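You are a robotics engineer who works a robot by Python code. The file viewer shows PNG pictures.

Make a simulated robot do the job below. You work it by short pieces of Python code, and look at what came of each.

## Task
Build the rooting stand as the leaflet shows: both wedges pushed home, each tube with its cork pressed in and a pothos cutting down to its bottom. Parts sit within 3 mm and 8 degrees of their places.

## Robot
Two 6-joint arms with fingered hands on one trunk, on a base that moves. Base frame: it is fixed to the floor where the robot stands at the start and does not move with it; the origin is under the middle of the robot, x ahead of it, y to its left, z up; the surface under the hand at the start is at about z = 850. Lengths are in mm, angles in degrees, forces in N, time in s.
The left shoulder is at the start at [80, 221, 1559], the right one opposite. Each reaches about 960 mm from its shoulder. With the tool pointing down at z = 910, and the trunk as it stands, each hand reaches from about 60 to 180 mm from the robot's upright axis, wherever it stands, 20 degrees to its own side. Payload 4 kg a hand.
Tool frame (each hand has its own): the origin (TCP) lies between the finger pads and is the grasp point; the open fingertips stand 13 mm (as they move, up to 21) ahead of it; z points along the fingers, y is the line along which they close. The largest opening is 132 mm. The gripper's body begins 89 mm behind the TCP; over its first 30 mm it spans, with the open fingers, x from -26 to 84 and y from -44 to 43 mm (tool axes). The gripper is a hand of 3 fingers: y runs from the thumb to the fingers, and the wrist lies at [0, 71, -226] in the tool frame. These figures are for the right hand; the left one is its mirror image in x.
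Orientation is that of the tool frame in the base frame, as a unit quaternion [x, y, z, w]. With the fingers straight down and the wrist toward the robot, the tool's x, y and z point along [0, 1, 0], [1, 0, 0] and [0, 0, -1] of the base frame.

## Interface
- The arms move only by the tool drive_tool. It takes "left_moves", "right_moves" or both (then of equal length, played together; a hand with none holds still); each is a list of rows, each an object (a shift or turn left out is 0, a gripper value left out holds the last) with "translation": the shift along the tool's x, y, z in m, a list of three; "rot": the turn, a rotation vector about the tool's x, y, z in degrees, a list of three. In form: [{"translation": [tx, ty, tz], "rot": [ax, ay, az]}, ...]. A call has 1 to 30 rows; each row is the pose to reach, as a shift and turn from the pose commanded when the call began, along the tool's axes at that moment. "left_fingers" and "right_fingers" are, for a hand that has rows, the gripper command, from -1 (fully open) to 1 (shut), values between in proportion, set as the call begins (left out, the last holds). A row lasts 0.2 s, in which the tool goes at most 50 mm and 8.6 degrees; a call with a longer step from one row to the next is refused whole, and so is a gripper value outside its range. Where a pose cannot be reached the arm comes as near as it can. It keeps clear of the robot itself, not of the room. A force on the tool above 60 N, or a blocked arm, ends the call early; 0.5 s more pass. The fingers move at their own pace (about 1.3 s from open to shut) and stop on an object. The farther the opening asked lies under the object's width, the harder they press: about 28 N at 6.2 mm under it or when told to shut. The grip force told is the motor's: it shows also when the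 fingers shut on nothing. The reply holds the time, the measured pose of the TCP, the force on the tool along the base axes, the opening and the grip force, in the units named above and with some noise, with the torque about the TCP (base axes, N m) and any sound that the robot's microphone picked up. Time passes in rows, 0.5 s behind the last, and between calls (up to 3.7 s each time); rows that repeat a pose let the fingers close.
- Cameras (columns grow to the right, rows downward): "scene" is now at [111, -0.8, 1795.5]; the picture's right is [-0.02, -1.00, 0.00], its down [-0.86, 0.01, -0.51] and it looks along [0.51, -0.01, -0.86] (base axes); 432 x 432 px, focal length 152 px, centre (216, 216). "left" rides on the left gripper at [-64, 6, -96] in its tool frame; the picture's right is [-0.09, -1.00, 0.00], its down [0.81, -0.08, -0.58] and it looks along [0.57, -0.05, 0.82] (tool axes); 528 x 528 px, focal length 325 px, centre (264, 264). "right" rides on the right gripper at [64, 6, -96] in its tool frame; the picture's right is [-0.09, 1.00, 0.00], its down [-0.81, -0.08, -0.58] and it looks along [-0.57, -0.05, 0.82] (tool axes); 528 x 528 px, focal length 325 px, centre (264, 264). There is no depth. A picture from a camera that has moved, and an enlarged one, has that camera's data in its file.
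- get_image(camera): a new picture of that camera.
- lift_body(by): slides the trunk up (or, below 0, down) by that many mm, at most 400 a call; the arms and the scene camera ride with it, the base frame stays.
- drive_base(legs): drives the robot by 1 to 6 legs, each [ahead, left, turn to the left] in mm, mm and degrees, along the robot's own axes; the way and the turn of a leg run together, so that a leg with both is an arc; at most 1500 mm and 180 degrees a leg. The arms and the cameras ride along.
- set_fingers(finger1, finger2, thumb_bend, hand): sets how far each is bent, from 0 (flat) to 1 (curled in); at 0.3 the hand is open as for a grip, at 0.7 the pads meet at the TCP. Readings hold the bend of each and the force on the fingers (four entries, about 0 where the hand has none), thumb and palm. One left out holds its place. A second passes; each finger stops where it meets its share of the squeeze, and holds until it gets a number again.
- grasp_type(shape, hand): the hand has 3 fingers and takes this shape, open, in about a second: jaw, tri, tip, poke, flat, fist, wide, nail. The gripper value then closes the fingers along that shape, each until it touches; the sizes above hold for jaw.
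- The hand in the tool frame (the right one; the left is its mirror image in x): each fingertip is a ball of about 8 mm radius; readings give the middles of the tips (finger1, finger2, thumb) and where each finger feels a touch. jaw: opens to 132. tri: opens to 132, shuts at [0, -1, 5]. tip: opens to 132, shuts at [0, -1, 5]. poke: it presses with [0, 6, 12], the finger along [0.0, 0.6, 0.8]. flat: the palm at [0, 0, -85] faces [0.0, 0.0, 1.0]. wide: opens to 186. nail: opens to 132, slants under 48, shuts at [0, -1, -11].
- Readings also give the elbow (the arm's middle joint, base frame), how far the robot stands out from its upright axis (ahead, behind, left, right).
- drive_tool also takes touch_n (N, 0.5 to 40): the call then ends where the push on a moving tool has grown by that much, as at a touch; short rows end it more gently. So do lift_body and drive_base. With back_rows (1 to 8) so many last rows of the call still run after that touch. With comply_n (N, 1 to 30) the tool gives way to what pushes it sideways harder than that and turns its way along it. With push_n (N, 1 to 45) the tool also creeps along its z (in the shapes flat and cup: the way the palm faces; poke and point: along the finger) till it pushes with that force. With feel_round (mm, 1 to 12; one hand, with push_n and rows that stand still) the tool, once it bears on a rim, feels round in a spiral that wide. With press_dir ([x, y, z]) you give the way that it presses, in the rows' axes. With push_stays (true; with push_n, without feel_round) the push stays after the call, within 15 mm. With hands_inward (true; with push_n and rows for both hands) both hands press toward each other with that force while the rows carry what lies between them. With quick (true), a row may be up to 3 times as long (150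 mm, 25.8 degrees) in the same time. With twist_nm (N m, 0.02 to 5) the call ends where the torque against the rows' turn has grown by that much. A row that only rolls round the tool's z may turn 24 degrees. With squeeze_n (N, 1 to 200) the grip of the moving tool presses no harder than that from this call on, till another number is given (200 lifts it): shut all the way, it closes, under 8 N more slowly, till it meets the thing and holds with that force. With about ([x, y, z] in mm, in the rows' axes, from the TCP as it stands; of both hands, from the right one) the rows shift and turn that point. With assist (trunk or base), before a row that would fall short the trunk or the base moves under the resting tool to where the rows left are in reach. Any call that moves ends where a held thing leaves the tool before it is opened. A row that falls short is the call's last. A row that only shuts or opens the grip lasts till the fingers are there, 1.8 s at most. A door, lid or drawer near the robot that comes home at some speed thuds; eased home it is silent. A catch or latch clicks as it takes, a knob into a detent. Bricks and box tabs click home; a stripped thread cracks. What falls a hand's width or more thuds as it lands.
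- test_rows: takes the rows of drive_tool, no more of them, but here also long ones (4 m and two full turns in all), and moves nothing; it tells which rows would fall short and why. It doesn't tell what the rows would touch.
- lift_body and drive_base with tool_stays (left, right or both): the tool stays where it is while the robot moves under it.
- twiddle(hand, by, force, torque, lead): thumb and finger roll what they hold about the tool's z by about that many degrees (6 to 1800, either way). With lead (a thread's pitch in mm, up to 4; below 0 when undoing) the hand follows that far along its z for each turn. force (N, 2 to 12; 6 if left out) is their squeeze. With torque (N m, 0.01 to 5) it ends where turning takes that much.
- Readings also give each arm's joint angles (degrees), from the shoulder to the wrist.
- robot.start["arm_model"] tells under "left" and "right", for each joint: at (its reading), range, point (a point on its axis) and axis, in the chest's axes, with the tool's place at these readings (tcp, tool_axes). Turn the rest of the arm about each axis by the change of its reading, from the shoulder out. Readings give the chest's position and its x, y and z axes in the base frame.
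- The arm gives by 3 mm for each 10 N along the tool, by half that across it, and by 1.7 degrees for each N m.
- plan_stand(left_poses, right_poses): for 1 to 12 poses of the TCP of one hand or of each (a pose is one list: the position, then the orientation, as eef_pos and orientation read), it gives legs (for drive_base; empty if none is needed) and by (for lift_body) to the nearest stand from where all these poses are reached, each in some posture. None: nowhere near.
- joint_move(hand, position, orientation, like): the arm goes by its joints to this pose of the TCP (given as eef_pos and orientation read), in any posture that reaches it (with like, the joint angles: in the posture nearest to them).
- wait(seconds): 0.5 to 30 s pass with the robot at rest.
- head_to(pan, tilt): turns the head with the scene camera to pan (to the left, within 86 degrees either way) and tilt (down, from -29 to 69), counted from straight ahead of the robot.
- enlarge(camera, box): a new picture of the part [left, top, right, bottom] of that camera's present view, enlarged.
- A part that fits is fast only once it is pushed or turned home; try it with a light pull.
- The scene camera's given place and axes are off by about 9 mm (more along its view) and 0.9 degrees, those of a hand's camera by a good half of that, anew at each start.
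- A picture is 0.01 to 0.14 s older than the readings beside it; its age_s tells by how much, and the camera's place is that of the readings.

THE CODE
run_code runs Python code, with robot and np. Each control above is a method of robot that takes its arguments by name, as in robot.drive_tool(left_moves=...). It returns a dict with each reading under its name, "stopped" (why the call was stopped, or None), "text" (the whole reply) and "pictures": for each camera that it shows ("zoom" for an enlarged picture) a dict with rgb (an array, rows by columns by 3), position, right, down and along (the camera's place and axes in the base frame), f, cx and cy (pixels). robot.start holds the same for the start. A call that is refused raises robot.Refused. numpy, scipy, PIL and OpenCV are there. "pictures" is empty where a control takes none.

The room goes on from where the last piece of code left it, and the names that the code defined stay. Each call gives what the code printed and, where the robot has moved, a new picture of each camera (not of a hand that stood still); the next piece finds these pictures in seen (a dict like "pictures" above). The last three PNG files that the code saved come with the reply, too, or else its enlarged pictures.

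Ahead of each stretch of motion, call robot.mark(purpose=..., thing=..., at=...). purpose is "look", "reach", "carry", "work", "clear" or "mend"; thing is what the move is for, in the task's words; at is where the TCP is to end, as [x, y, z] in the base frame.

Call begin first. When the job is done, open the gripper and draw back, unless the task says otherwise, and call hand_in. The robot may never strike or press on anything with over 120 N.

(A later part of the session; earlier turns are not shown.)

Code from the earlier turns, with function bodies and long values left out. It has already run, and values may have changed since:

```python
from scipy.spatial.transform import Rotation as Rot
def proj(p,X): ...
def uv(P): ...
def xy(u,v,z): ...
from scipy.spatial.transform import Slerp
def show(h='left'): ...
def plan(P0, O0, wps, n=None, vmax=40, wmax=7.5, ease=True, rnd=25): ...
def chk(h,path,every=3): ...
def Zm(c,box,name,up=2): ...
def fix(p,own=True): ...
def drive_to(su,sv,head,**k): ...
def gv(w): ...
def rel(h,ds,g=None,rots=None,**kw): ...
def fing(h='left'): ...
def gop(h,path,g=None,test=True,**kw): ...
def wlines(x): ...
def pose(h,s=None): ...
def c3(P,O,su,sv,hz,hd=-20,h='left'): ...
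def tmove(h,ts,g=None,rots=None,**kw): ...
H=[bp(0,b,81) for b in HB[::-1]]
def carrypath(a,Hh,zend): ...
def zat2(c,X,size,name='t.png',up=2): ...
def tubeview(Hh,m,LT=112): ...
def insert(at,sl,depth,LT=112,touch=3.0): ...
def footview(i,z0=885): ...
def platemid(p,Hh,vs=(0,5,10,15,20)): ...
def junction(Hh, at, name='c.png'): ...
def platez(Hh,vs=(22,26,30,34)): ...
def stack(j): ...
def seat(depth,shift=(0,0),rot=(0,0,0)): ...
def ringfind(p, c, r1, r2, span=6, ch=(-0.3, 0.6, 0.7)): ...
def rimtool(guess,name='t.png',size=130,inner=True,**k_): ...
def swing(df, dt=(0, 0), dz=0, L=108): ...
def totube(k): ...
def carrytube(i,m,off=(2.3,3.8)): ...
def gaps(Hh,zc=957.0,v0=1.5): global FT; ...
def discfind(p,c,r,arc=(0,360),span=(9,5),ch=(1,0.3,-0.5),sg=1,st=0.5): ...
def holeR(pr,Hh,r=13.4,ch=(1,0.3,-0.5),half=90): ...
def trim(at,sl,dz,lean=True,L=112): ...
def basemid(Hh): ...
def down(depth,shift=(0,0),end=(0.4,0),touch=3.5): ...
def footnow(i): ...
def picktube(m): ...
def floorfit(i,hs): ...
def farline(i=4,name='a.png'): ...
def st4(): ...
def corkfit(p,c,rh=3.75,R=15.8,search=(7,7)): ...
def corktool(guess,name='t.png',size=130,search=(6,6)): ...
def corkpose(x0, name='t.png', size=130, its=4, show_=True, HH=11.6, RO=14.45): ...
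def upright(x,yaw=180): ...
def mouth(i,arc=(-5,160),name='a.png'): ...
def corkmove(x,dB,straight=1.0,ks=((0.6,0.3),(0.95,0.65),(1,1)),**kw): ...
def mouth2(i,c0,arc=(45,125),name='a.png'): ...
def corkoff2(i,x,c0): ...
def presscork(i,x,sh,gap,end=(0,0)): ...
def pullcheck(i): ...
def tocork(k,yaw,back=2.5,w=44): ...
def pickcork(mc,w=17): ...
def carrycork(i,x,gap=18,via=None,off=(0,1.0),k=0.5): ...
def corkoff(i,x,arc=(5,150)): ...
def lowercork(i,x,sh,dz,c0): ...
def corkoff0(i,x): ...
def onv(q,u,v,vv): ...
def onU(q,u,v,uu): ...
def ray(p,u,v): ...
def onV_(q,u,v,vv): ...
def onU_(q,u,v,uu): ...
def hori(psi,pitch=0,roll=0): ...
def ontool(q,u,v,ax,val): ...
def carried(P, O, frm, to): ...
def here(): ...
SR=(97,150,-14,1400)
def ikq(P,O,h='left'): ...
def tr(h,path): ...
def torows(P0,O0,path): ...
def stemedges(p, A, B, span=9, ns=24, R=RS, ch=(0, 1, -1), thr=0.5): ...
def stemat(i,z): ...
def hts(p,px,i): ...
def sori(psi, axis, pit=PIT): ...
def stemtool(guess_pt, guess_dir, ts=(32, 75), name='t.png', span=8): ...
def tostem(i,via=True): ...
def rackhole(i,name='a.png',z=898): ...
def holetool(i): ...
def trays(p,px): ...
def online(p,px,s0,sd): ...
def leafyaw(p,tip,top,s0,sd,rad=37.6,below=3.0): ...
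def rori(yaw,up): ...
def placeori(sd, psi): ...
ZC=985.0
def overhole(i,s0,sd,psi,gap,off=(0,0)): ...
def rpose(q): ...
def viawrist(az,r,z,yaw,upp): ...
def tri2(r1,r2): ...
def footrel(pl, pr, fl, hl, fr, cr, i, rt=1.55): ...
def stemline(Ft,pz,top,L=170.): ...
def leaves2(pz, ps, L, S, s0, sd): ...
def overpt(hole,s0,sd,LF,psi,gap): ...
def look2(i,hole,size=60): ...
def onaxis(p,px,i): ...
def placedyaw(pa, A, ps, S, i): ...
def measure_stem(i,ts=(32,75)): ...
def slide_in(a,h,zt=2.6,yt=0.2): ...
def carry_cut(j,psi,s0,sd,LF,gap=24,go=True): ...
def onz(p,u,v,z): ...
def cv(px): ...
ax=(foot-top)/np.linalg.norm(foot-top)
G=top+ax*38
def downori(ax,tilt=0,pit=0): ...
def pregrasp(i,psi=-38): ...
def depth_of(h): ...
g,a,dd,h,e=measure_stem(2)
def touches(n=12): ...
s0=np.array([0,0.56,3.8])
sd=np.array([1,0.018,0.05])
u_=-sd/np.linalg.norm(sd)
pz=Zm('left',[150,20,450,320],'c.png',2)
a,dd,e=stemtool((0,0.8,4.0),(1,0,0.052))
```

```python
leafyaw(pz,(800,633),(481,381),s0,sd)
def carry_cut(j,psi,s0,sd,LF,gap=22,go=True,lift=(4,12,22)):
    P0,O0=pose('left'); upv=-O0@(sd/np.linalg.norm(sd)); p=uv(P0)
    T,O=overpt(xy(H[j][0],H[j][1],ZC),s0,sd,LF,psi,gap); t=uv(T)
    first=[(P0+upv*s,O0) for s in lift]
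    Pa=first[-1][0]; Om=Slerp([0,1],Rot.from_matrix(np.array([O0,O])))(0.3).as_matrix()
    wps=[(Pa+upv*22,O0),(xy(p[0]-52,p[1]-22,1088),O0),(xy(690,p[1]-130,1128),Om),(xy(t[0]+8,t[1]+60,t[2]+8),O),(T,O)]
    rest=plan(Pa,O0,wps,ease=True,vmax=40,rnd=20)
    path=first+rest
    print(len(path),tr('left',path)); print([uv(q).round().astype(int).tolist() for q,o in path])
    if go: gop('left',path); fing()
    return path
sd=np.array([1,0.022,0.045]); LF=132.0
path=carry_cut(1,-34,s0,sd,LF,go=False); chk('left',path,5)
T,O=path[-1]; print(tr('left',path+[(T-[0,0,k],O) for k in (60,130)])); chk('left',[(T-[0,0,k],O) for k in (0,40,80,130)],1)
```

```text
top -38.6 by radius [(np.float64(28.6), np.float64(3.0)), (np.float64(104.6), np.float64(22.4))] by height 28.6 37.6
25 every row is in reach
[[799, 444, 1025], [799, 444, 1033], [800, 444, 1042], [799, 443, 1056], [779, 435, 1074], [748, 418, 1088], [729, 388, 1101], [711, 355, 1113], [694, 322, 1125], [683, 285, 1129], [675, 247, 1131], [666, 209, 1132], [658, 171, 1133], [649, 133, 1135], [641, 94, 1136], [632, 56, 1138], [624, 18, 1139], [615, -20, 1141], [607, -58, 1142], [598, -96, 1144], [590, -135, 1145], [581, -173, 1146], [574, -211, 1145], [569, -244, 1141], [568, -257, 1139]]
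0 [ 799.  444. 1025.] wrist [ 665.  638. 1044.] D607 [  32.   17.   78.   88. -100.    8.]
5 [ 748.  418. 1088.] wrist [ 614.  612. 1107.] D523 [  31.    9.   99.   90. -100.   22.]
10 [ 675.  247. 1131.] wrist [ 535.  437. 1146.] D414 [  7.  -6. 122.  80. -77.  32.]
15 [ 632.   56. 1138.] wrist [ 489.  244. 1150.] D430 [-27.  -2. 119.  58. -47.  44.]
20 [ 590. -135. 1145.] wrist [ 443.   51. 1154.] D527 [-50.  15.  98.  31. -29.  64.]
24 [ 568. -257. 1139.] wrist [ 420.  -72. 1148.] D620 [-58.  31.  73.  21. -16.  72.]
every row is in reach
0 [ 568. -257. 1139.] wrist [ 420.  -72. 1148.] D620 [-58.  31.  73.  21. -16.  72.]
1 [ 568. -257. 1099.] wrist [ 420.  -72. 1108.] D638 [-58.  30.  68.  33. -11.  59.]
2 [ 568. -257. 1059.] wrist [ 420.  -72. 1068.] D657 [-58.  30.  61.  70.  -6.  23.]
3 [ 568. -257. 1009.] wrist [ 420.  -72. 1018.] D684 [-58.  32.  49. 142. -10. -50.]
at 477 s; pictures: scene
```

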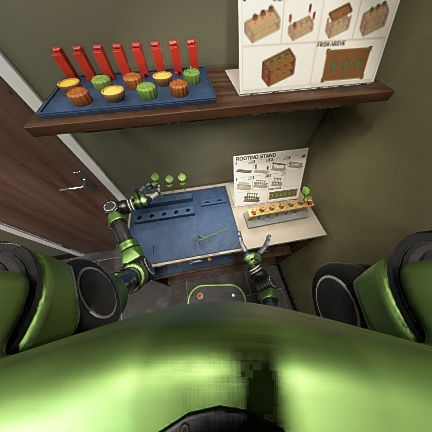

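```python
for S in [SR,(97,130,-14,1400),(97,150,-10,1400)]:
    print(S)
    for j in (1,2,3):
        print(' H',j,[c3((568,H[j][1],z),hori(-29,3),S[0],S[1],S[3],S[2]) for z in (1139,1060,1009)])
    for i in (1,0):
        Tp,Op=pregrasp(i,-42); print(' c',i,c3(uv(Tp),Op,S[0],S[1],S[3],S[2]),c3(uv(Tp+34*Op[:,2]),Op,S[0],S[1],S[3],S[2]))
    print(' H4',[c3((571,-90,z),hori(-90,3),S[0],S[1],S[3],S[2]) for z in (1139,1009)],'lying',c3(G,downori(ax),S[0],S[1],S[3],S[2]))
```

```text
(97, 150, -14, 1400)
 H 1 ['D533 [-53, 16, 97, 5, -25, 87] ok', 'D574 [-53, 14, 87, 10, -13, 82] ok', 'D605 [-53, 14, 78, 27, -5, 65] ok']
 H 2 ['D488 [-50, 9, 107, 11, -28, 82] ok', 'D533 [-50, 6, 97, 19, -16, 73] ok', 'D566 [-50, 6, 89, 38, -8, 54] ok']
 H 3 ['D446 [-46, 1, 116, 18, -31, 76] ok', 'D495 [-46, -2, 106, 29, -18, 64] ok', 'D530 [-46, -2, 98, 49, -12, 43] ok']
 c 1 D632 [45, 19, 70, 86, -113, 1] NO D643 [41, 21, 66, 86, -109, 0] ok
 c 0 D607 [38, 13, 78, 87, -106, 4] ok D620 [34, 16, 74, 87, -102, 3] ok
 H4 ['D532 [-13, 16, 97, 93, -103, 25] ok', 'D604 [-13, 14, 78, 88, -104, 3] ok'] lying D405 [-18, -17, 124, -30, -80, -136] ok
(97, 130, -14, 1400)
 H 1 ['D517 [-52, 13, 101, 7, -26, 86] ok', 'D559 [-52, 11, 90, 13, -14, 79] ok', 'D591 [-52, 11, 82, 31, -6, 61] ok']
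 H 2 ['D473 [-49, 6, 110, 13, -29, 80] ok', 'D519 [-49, 3, 100, 22, -17, 70] ok', 'D553 [-49, 3, 92, 42, -10, 50] ok']
 H 3 ['D432 [-45, -1, 119, 20, -32, 74] ok', 'D482 [-45, -4, 108, 33, -19, 60] ok', 'D518 [-45, -5, 100, 53, -13, 39] ok']
 c 1 D641 [47, 21, 67, 86, -115, 0] NO D651 [43, 23, 63, 85, -111, -1] ok
 c 0 D613 [40, 15, 76, 87, -108, 4] ok D626 [36, 17, 72, 87, -104, 2] ok
 H4 ['D524 [-10, 15, 99, 94, -105, 26] ok', 'D597 [-10, 12, 80, 88, -106, 4] ok'] lying D399 [-15, -19, 125, -29, -78, -139] ok
(97, 150, -10, 1400)
 H 1 ['D545 [-56, 18, 94, 8, -25, 85] ok', 'D585 [-56, 16, 84, 16, -12, 77] ok', 'D615 [-56, 16, 75, 44, -5, 48] ok']
 H 2 ['D500 [-53, 11, 104, 14, -28, 80] ok', 'D544 [-53, 8, 94, 24, -16, 69] ok', 'D576 [-53, 8, 86, 46, -9, 46] ok']
 H 3 ['D458 [-49, 4, 113, 20, -31, 74] ok', 'D506 [-49, 1, 103, 33, -19, 60] ok', 'D540 [-49, 0, 95, 53, -13, 39] ok']
 c 1 D639 [39, 20, 67, 86, -111, 1] ok D650 [36, 23, 63, 86, -108, -1] ok
 c 0 D614 [32, 15, 75, 87, -104, 4] ok D628 [28, 18, 71, 87, -101, 2] ok
 H4 ['D546 [-17, 18, 94, 93, -103, 24] ok', 'D616 [-17, 16, 75, 88, -103, 2] ok'] lying D416 [-22, -15, 122, -30, -80, -136] ok
at 477 s; pictures: none, as the robot has not moved
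```

```python
SN=(97,150,-13,1402)
P0,O0=pose('left'); upv=-O0@(sd/np.linalg.norm(sd)); p=uv(P0)
T,O=overpt(xy(H[1][0],H[1][1]+12,ZC),s0,sd,LF,-33,26); t,O=carried(uv(T),O,SN,here()); T=xy(*t)
first=[(P0+upv*s,O0) for s in (4,12,22)]; Pa=first[-1][0]; Om=Slerp([0,1],Rot.from_matrix(np.array([O0,O])))(0.3).as_matrix()
path=first+plan(Pa,O0,[(Pa+upv*22,O0),(xy(p[0]-52,p[1]-22,1088),O0),(xy(690,p[1]-130,1128),Om),(T,O)],vmax=40,rnd=20)
print(len(path),t.round(),tr('left',path))
gop('left',path); fing()
drive_to(*SN[:3]); show('left'); fing()
hole=xy(H[1][0],H[1][1],ZC)
def look3(hole,size=100,dz=12):
    pl=zat2('left',hole+[0,0,dz],size,'a.png',2)
    q=robot.get_image(camera='right')['pictures']['right']; q['cam']='right'; c=proj(fix(q),np.array([hole+[0,0,dz]])).ravel()
    x0=int(np.clip(c[0]-size/2,0,528-size)); y0=int(np.clip(c[1]-size/2,0,528-size)); pr=Zm('right',[x0,y0,x0+size,y0+size],'b.png',2)
    pz=Zm('left',[150,20,450,320],'c.png',2)
    return pl,pr,pz
pl,pr,pz=look3(hole)
```

```text
21 [ 589. -120. 1143.] every row is in reach
t=481.9 stop=None left uvz=[ 582.83 -119.02 1139.34] F=[ 0.01 -0.1  -0.1 ] M=[-0.01 -0.    0.02] gap=1.0 grip=2.9 q=[-52.5, 12.8, 0.0, 101.2, 17.6, -26.0, 76.5] z=[ 0.86 -0.5  -0.04] y=[ 0.5   0.86 -0.02]
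[[-12.4, 8.5, 5.1], [12.1, 10.6, 5.2], [0.2, -10.7, 3.5]] [1.9, 1.5, 0.0, 0.0, 3.4, 0.0] {'left_touch': [[-11.0, 2.0, 4.3], [12.4, 2.6, 6.1], [0.2, -2.9, 3.9]]}
base [100.51 145.97   0.  ] -13.399999999999999 None
t=483.9 stop=None left uvz=[ 559.95 -247.57 1140.  ] F=[-0.25 -0.44  0.  ] M=[ 0.   -0.02 -0.01] gap=1.2 grip=3.2 q=[-52.4, 12.8, 0.0, 101.1, 17.7, -26.1, 76.4] z=[ 0.83 -0.55 -0.04] y=[ 0.55  0.83 -0.02]
[[-11.6, 9.3, 6.3], [11.4, 9.5, 4.8], [0.2, -10.7, 3.5]] [1.9, 1.8, 0.0, 0.1, 3.7, 0.1] {'left_touch': [[-10.6, 2.3, 3.9], [12.4, 2.6, 5.4], [0.1, -2.6, 3.7]]}
at 484 s; pictures: scene, right, left, a.png, b.png, c.png
```

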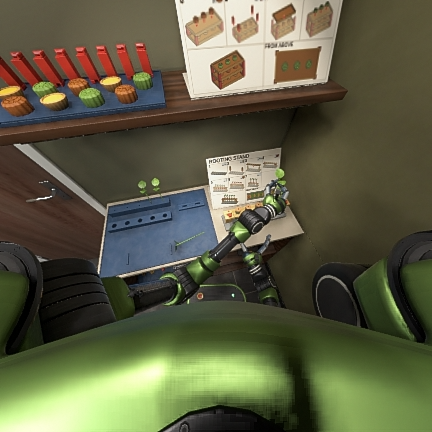

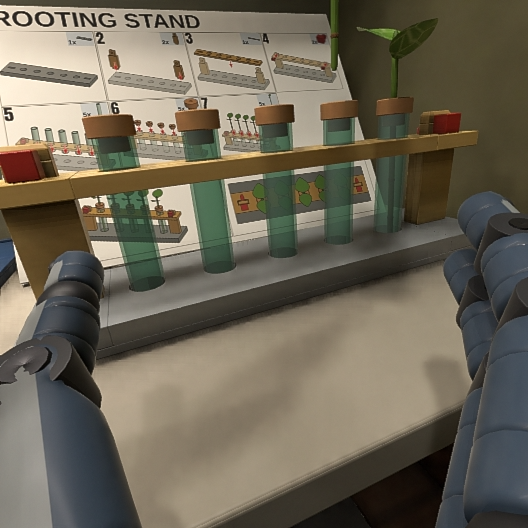

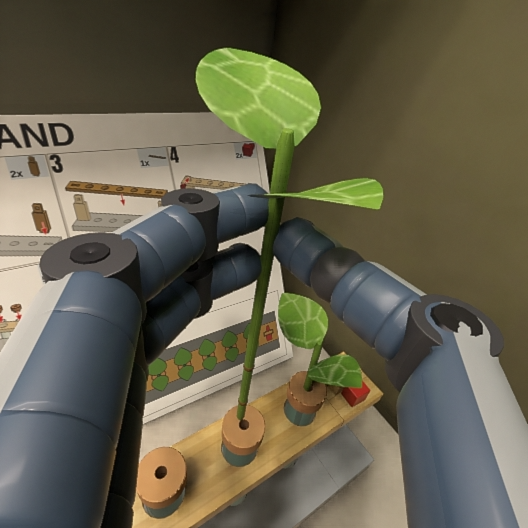

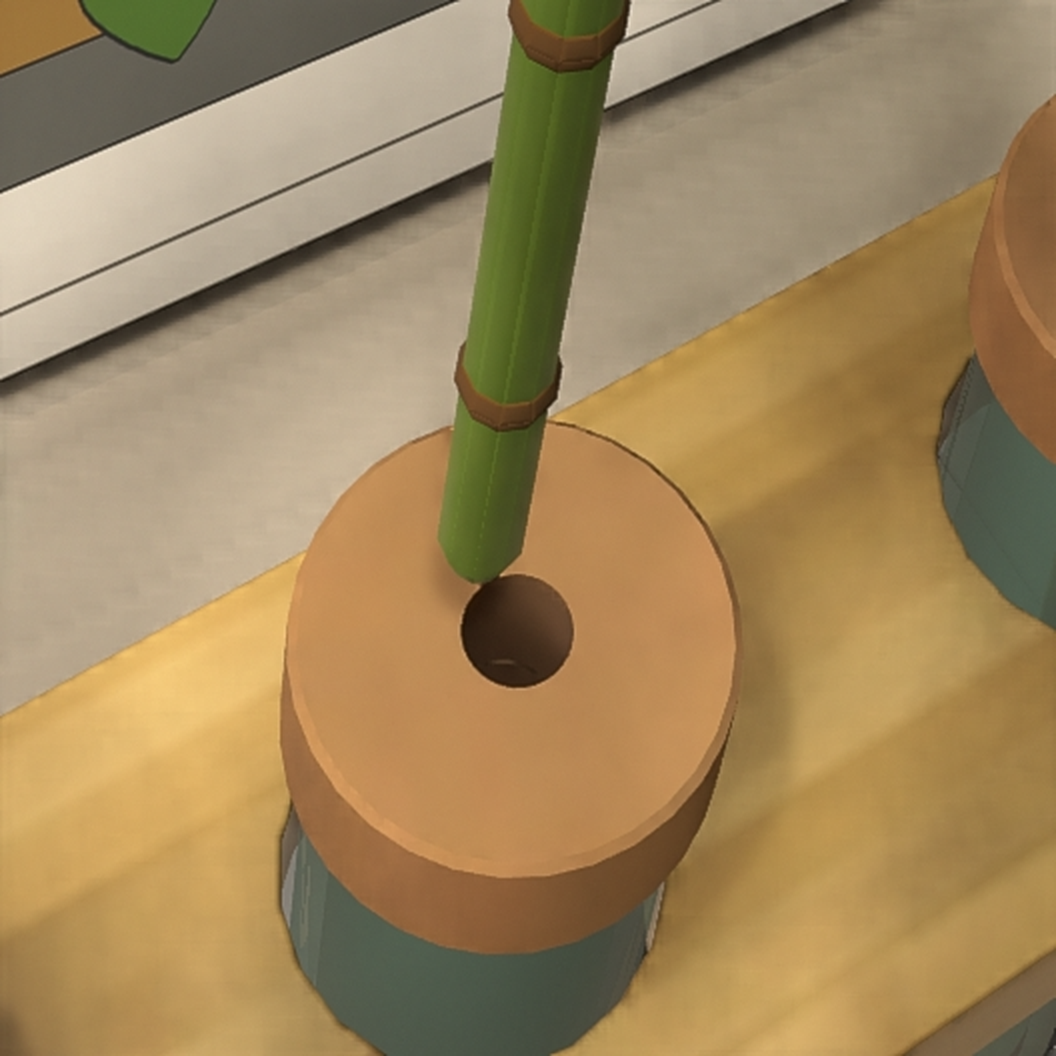

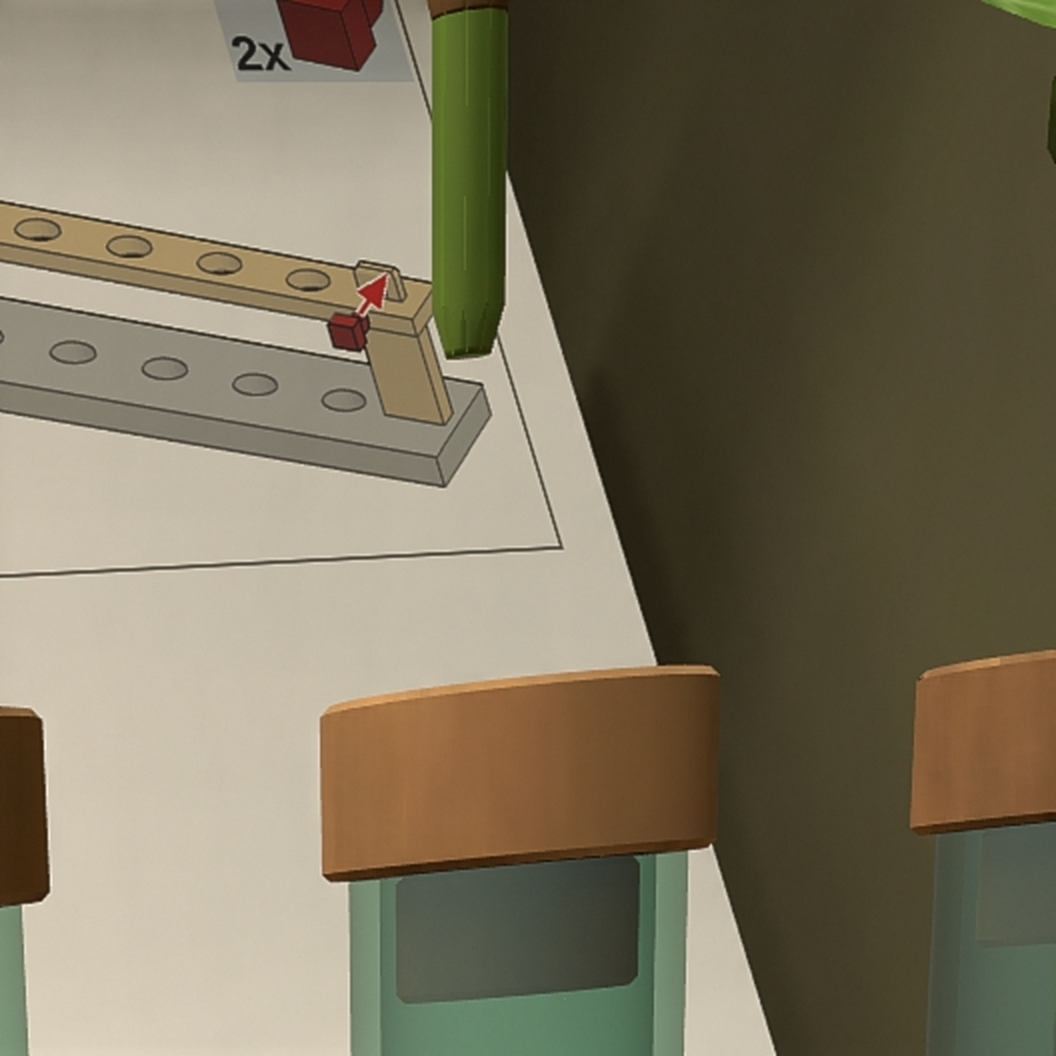

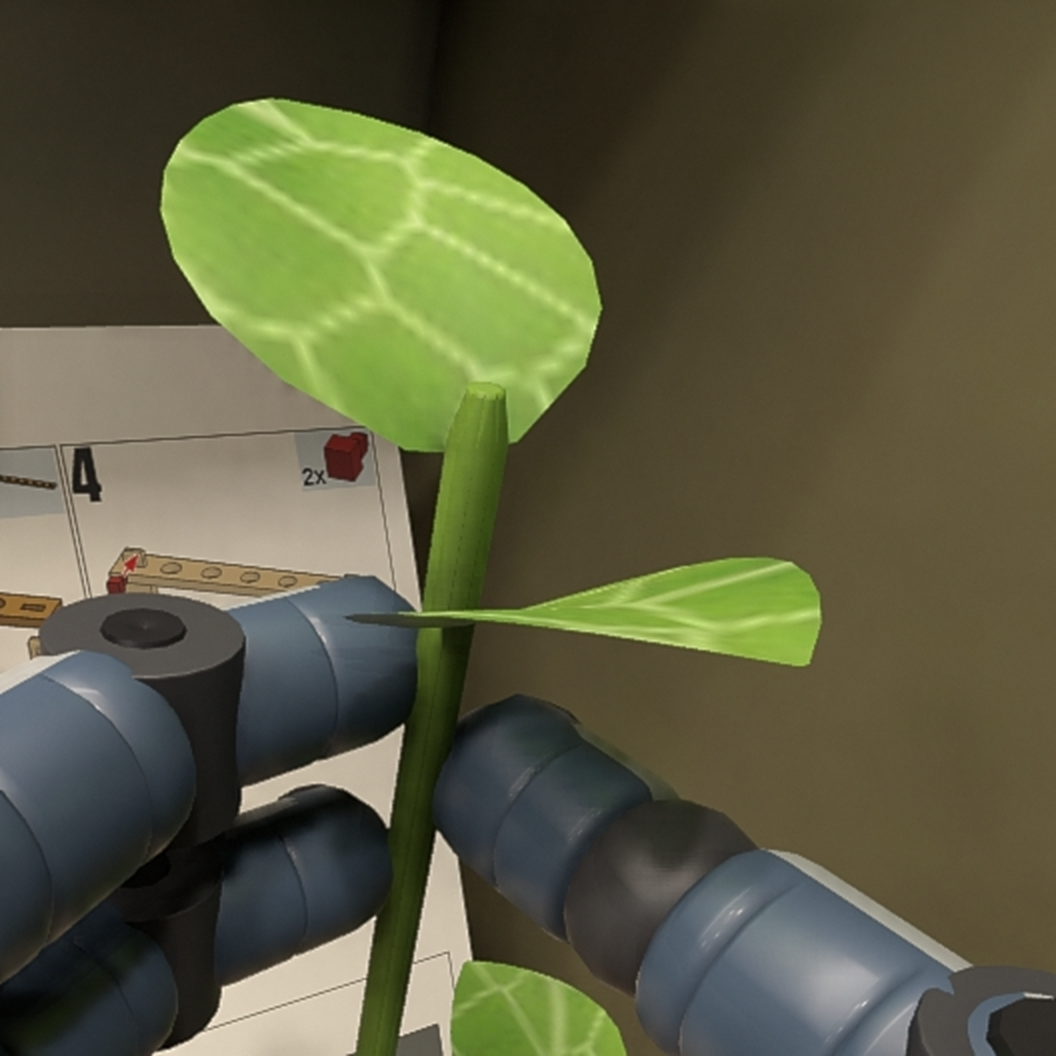

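```python
hole,F,Ft=footrel(pl,pr,(477,584),(517,631),(468,356),(520,695),1)
s0=np.array([0,0.4,4.1]); sd=(Ft-s0)/Ft[0]; LF=float(Ft[0]); print(sd)
leafyaw(pz,(808,665),(486,391),s0,sd)
pa=Zm('left',[260,280,400,420],'a.png',2); pb=Zm('right',[335,0,465,130],'b.png',2)
```

```text
hole [ 570.7  -258.47  985.  ] foot [ 567.4  -251.86 1006.47] miss 0.2 right cam off 0.25
hole-foot [  3.3   -6.61 -21.47] foot in tool [132.99   3.42  14.29]
[1.   0.02 0.08]
top -38.1 by radius [(np.float64(30.0), np.float64(3.4)), (np.float64(100.6), np.float64(23.9))] by height 29.0 38.1
at 484 s; pictures: a.png, b.png
```

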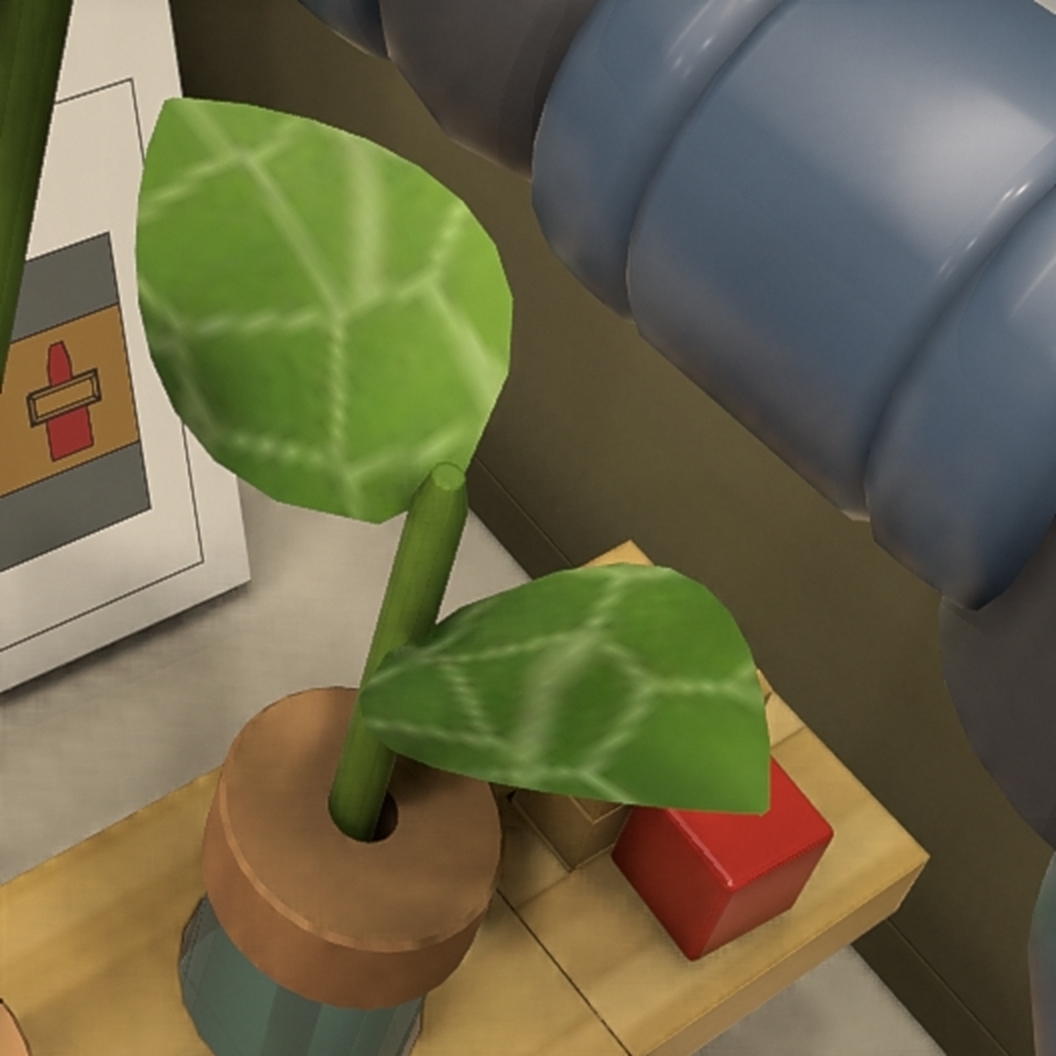

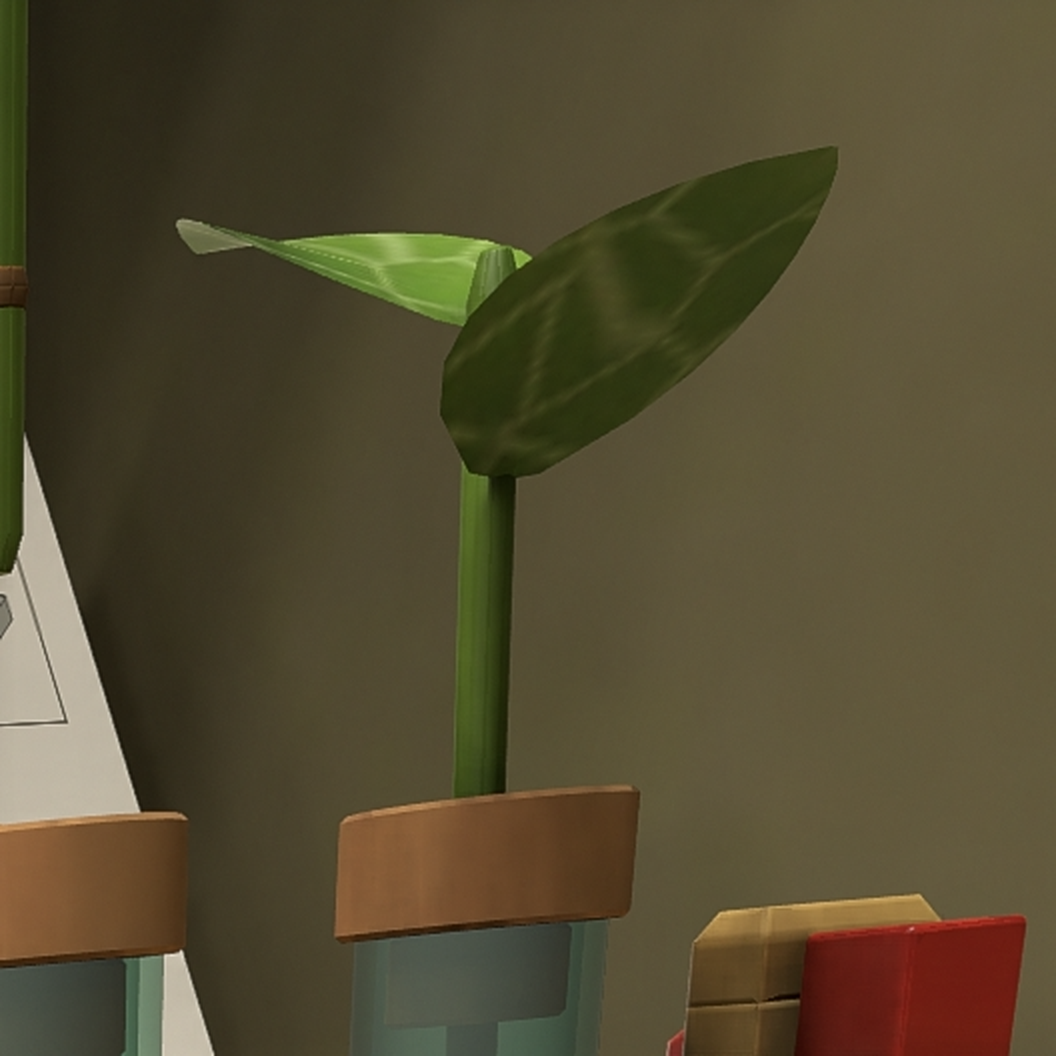

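```python
placedyaw(pa,[(447,477),(767,813),(168,99)],pb,[(497,247),(837,147),(180,221)],0)
PS=-32
T,O=overpt(hole,s0,sd,LF,PS,7); P0,O0=pose('left')
path=plan(P0,O0,[(T+[0,0,6],O),(T,O)],n=4,rnd=5)
gop('left',path); fing()
pl,pr=look2(1,hole,88)
```

```text
yaw 4.2 [-37.   -2.7  -2. ] miss 0.17
yaw 6.0 [40.3  4.2 12.9] miss 2.02
top [ 573.7 -313.2 1035.3] tip to tip 5.2
t=485.7 stop=None left uvz=[ 568.22 -253.45 1124.04] F=[-0.01 -0.71 -0.5 ] M=[ 0.03 -0.04  0.  ] gap=1.2 grip=2.7 q=[-52.4, 14.0, 0.0, 98.2, 15.4, -25.7, 79.4] z=[ 0.84 -0.53 -0.08] y=[ 0.53  0.85 -0.02]
[[-11.6, 9.3, 6.3], [11.4, 9.5, 4.8], [0.2, -10.7, 3.5]] [1.8, 1.8, 0.1, 0.1, 3.7, 0.1] {'left_touch': [[-10.7, 2.2, 3.9], [11.8, 2.8, 5.1], [0.2, -3.2, 4.4]]}
at 486 s; pictures: scene, left, a.png, b.png
```

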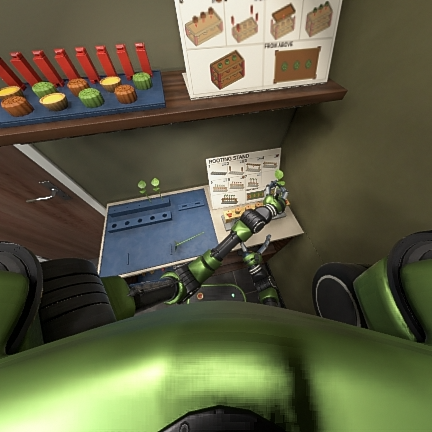

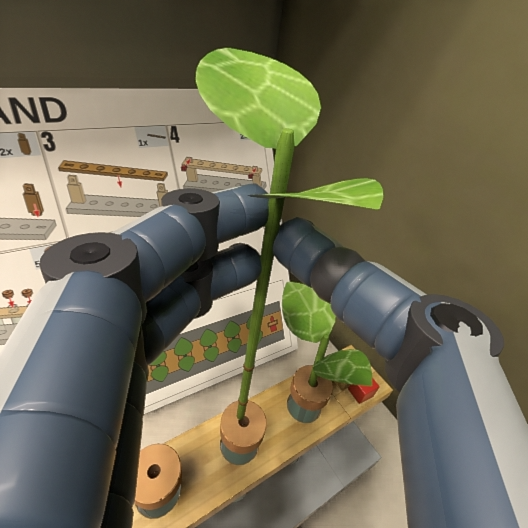

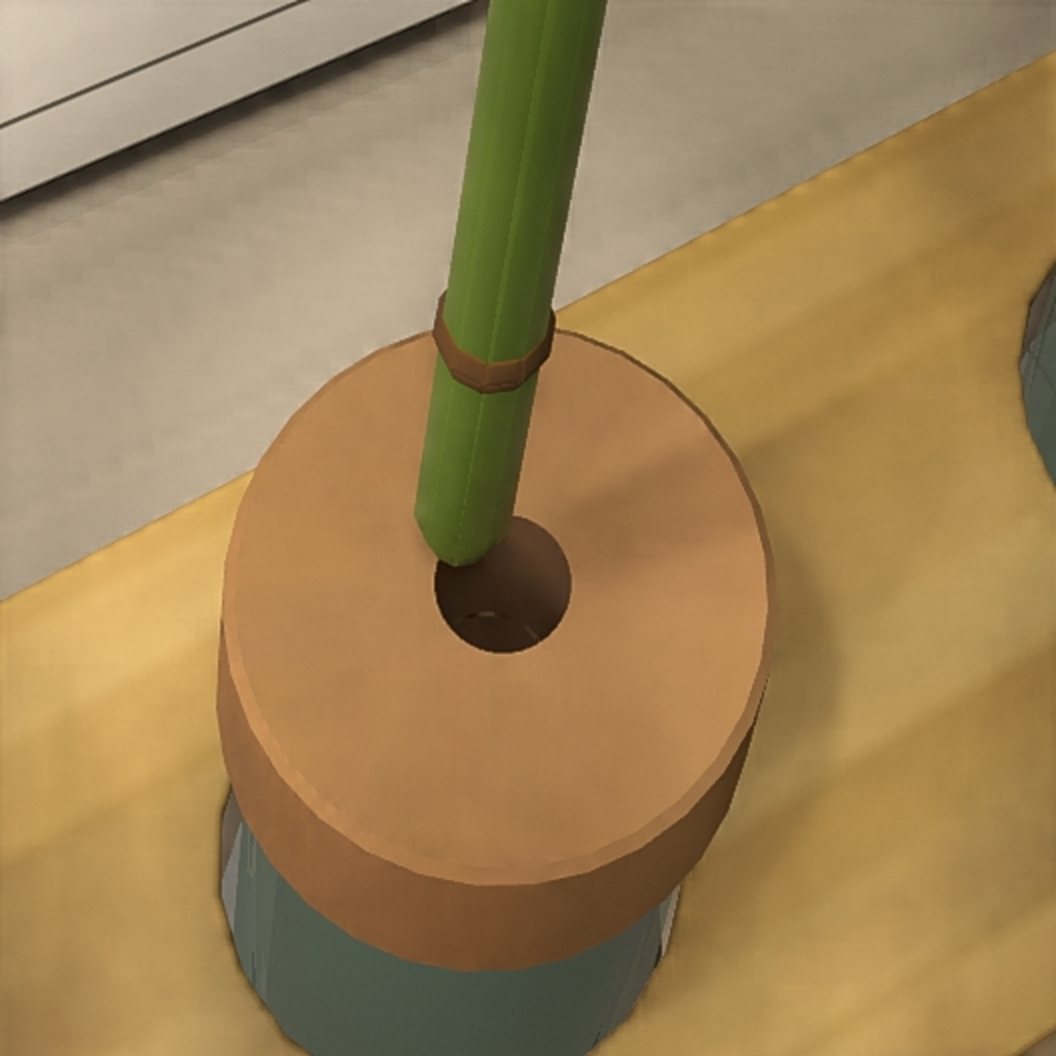

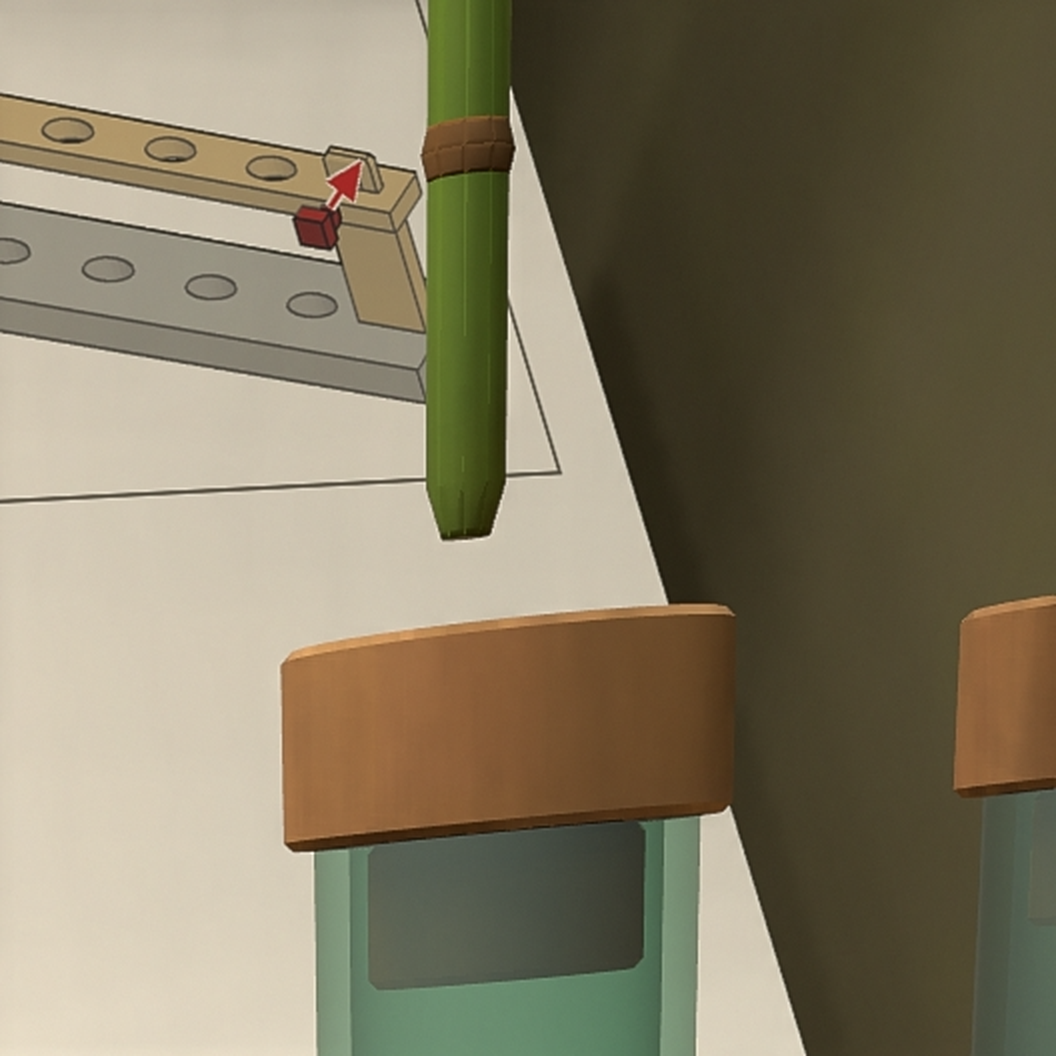

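```python
hole,F,Ft=footrel(pl,pr,(457,567),(503,584),(466,538),(508,638),1)
d=uv(hole-F); dz=d[2]+1.2
rel('left',[(d[0]*0.7,d[1]*0.7,dz*0.35),(d[0],d[1],dz*0.75),(d[0],d[1],dz)])
pl,pr=look2(1,hole,88)
```

```text
hole [ 571.14 -257.11  985.  ] foot [ 572.14 -254.56  991.02] miss 0.01 right cam off 0.15
hole-foot [-1.01 -2.54 -6.02] foot in tool [132.3    3.49  13.96]
t=486.7 stop=None left uvz=[ 567.53 -258.68 1121.37] F=[-0.53  0.23 -0.2 ] M=[-0.    0.02  0.01] gap=1.3 grip=2.1 q=[-52.8, 14.3, 0.0, 97.0, 15.0, -24.7, 79.7] z=[ 0.84 -0.53 -0.08] y=[ 0.53  0.85 -0.02]
at 487 s; pictures: scene, left, a.png, b.png
```

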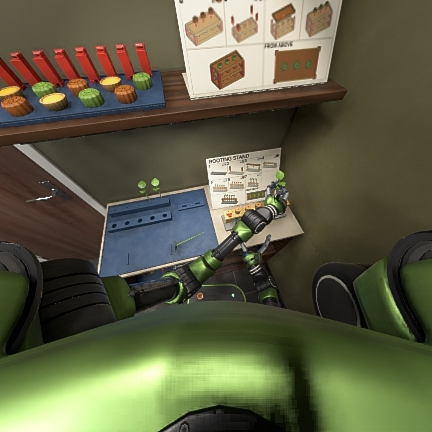

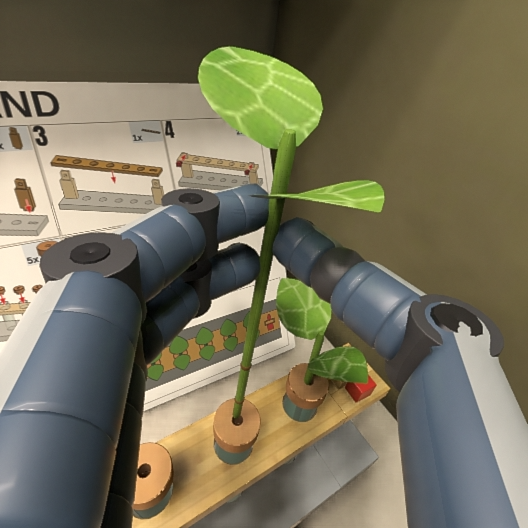

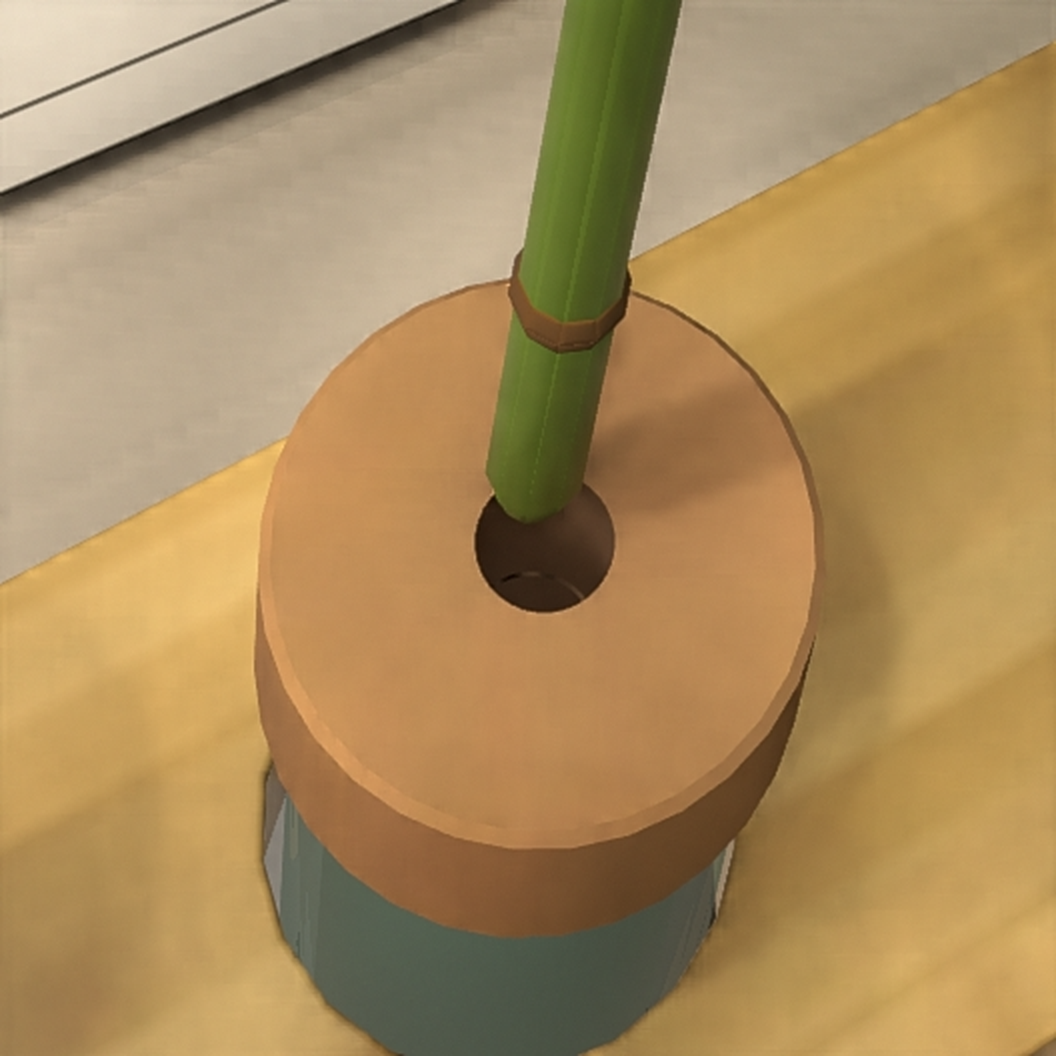

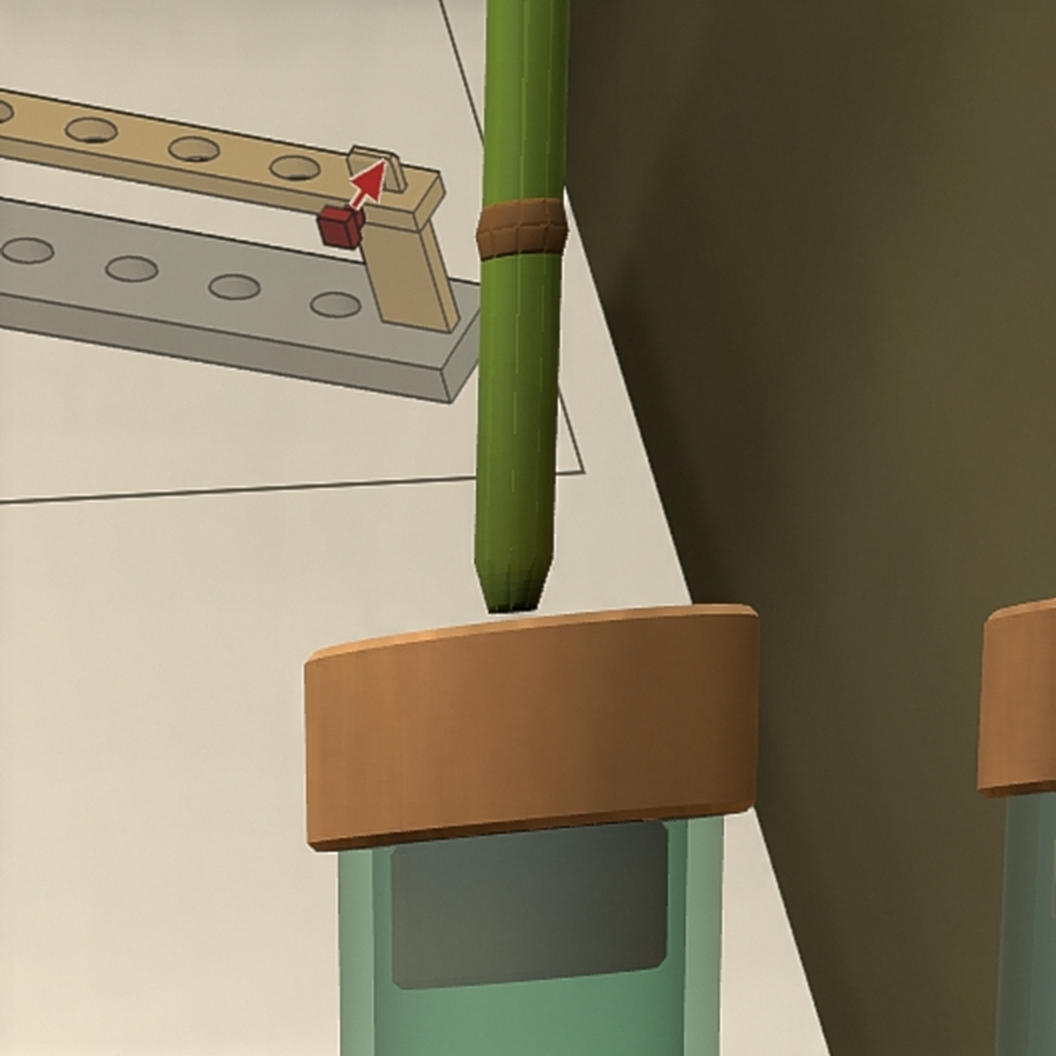

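```python
fing()
hole,F,Ft=footrel(pl,pr,(527,522),(545,543),(513,610),(532,638),1)
a,dd,e=stemtool((0,0.4,4.1),(1,0.04,0.09))
pz=Zm('left',[150,20,450,320],'c.png',2)
```

```text
[[-11.6, 9.3, 6.3], [11.4, 9.5, 4.8], [0.2, -10.7, 3.5]] [1.8, 1.5, 0.0, 0.0, 3.3, 0.0] {'left_touch': [[-11.0, 1.0, 4.0], [12.2, 3.6, 5.3], [0.4, -2.7, 4.2]]}
hole [ 572.15 -258.56  985.  ] foot [ 574.14 -258.57  986.87] miss 0.1 right cam off 0.2
hole-foot [-1.99  0.01 -1.87] foot in tool [133.62   6.08  15.64]
stem at x=0 [0.   0.38 4.1 ] slope [1.   0.04 0.09] r 2.417 15
at 487 s; pictures: t.png, c.png
```

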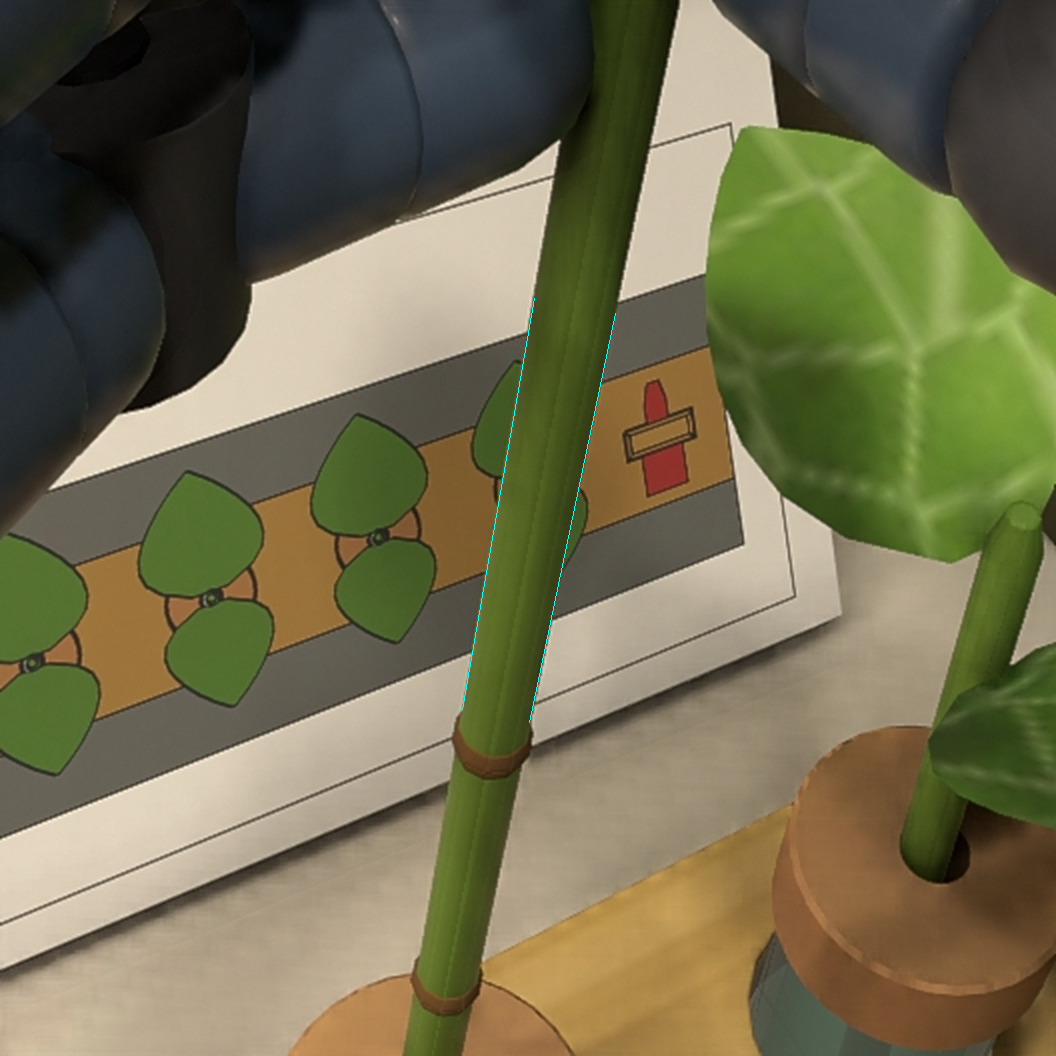

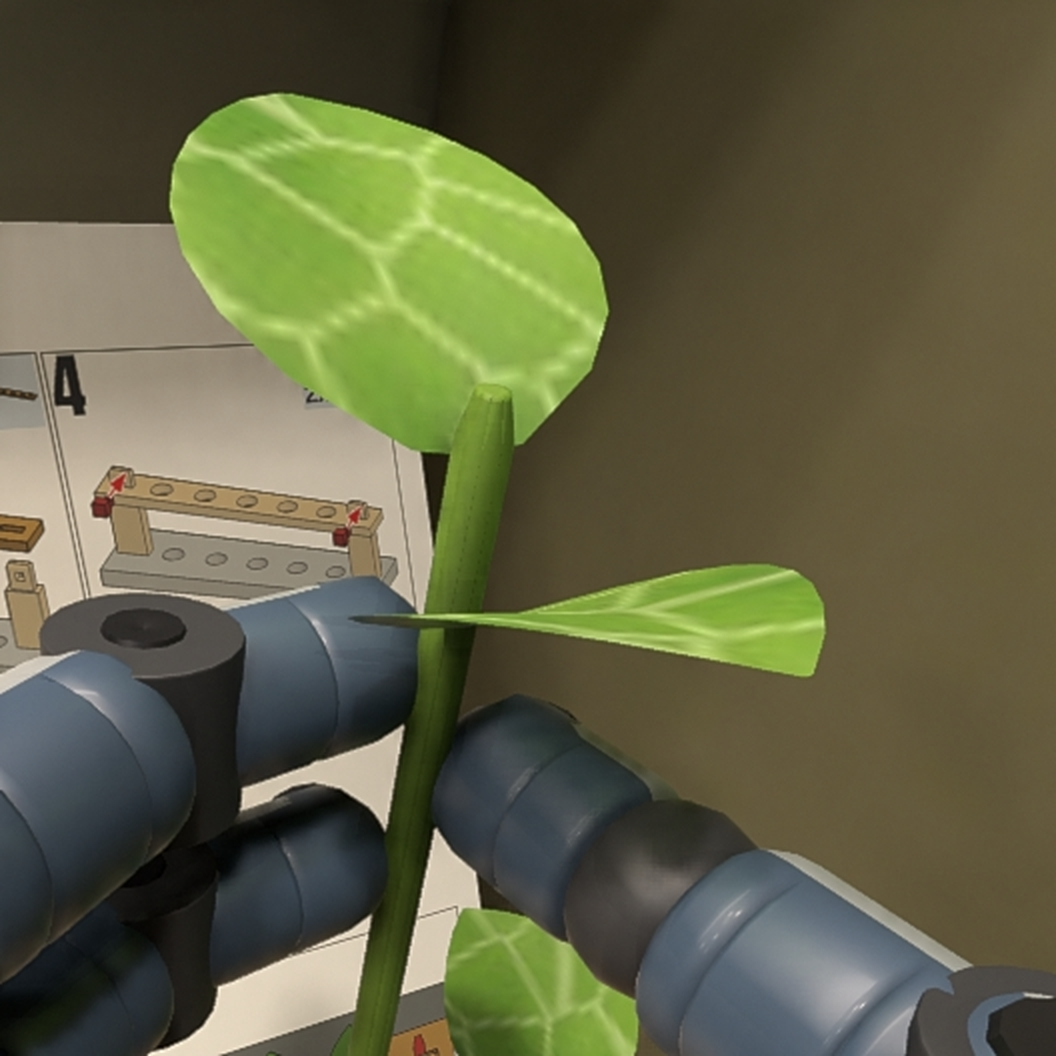

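```python
rel('left',[(-1.2,0,0),(-1.7,0,-0.8),(-1.7,0,-2.5),(-1.7,0,-5),(-1.7,0,-8),(-1.7,0,-11)],touch_n=2); fing()
pl,pr=look2(1,hole,88)
```

```text
t=488.3 stop=None left uvz=[ 566.46 -258.1  1108.99] F=[ 0.5   0.07 -0.2 ] M=[ 0.03 -0.04  0.01] gap=1.3 grip=3.2 q=[-53.0, 13.8, 0.0, 95.9, 15.6, -23.1, 79.0] z=[ 0.84 -0.53 -0.08] y=[ 0.53  0.85 -0.02]
[[-11.6, 9.3, 6.3], [11.4, 9.5, 4.8], [0.2, -10.7, 3.5]] [2.0, 1.6, 0.1, 0.0, 3.2, 0.1] {'left_touch': [[-11.0, 2.0, 4.6], [11.9, 2.8, 4.3], [-0.1, -2.9, 3.9]]}
at 488 s; pictures: scene, left, a.png, b.png
```

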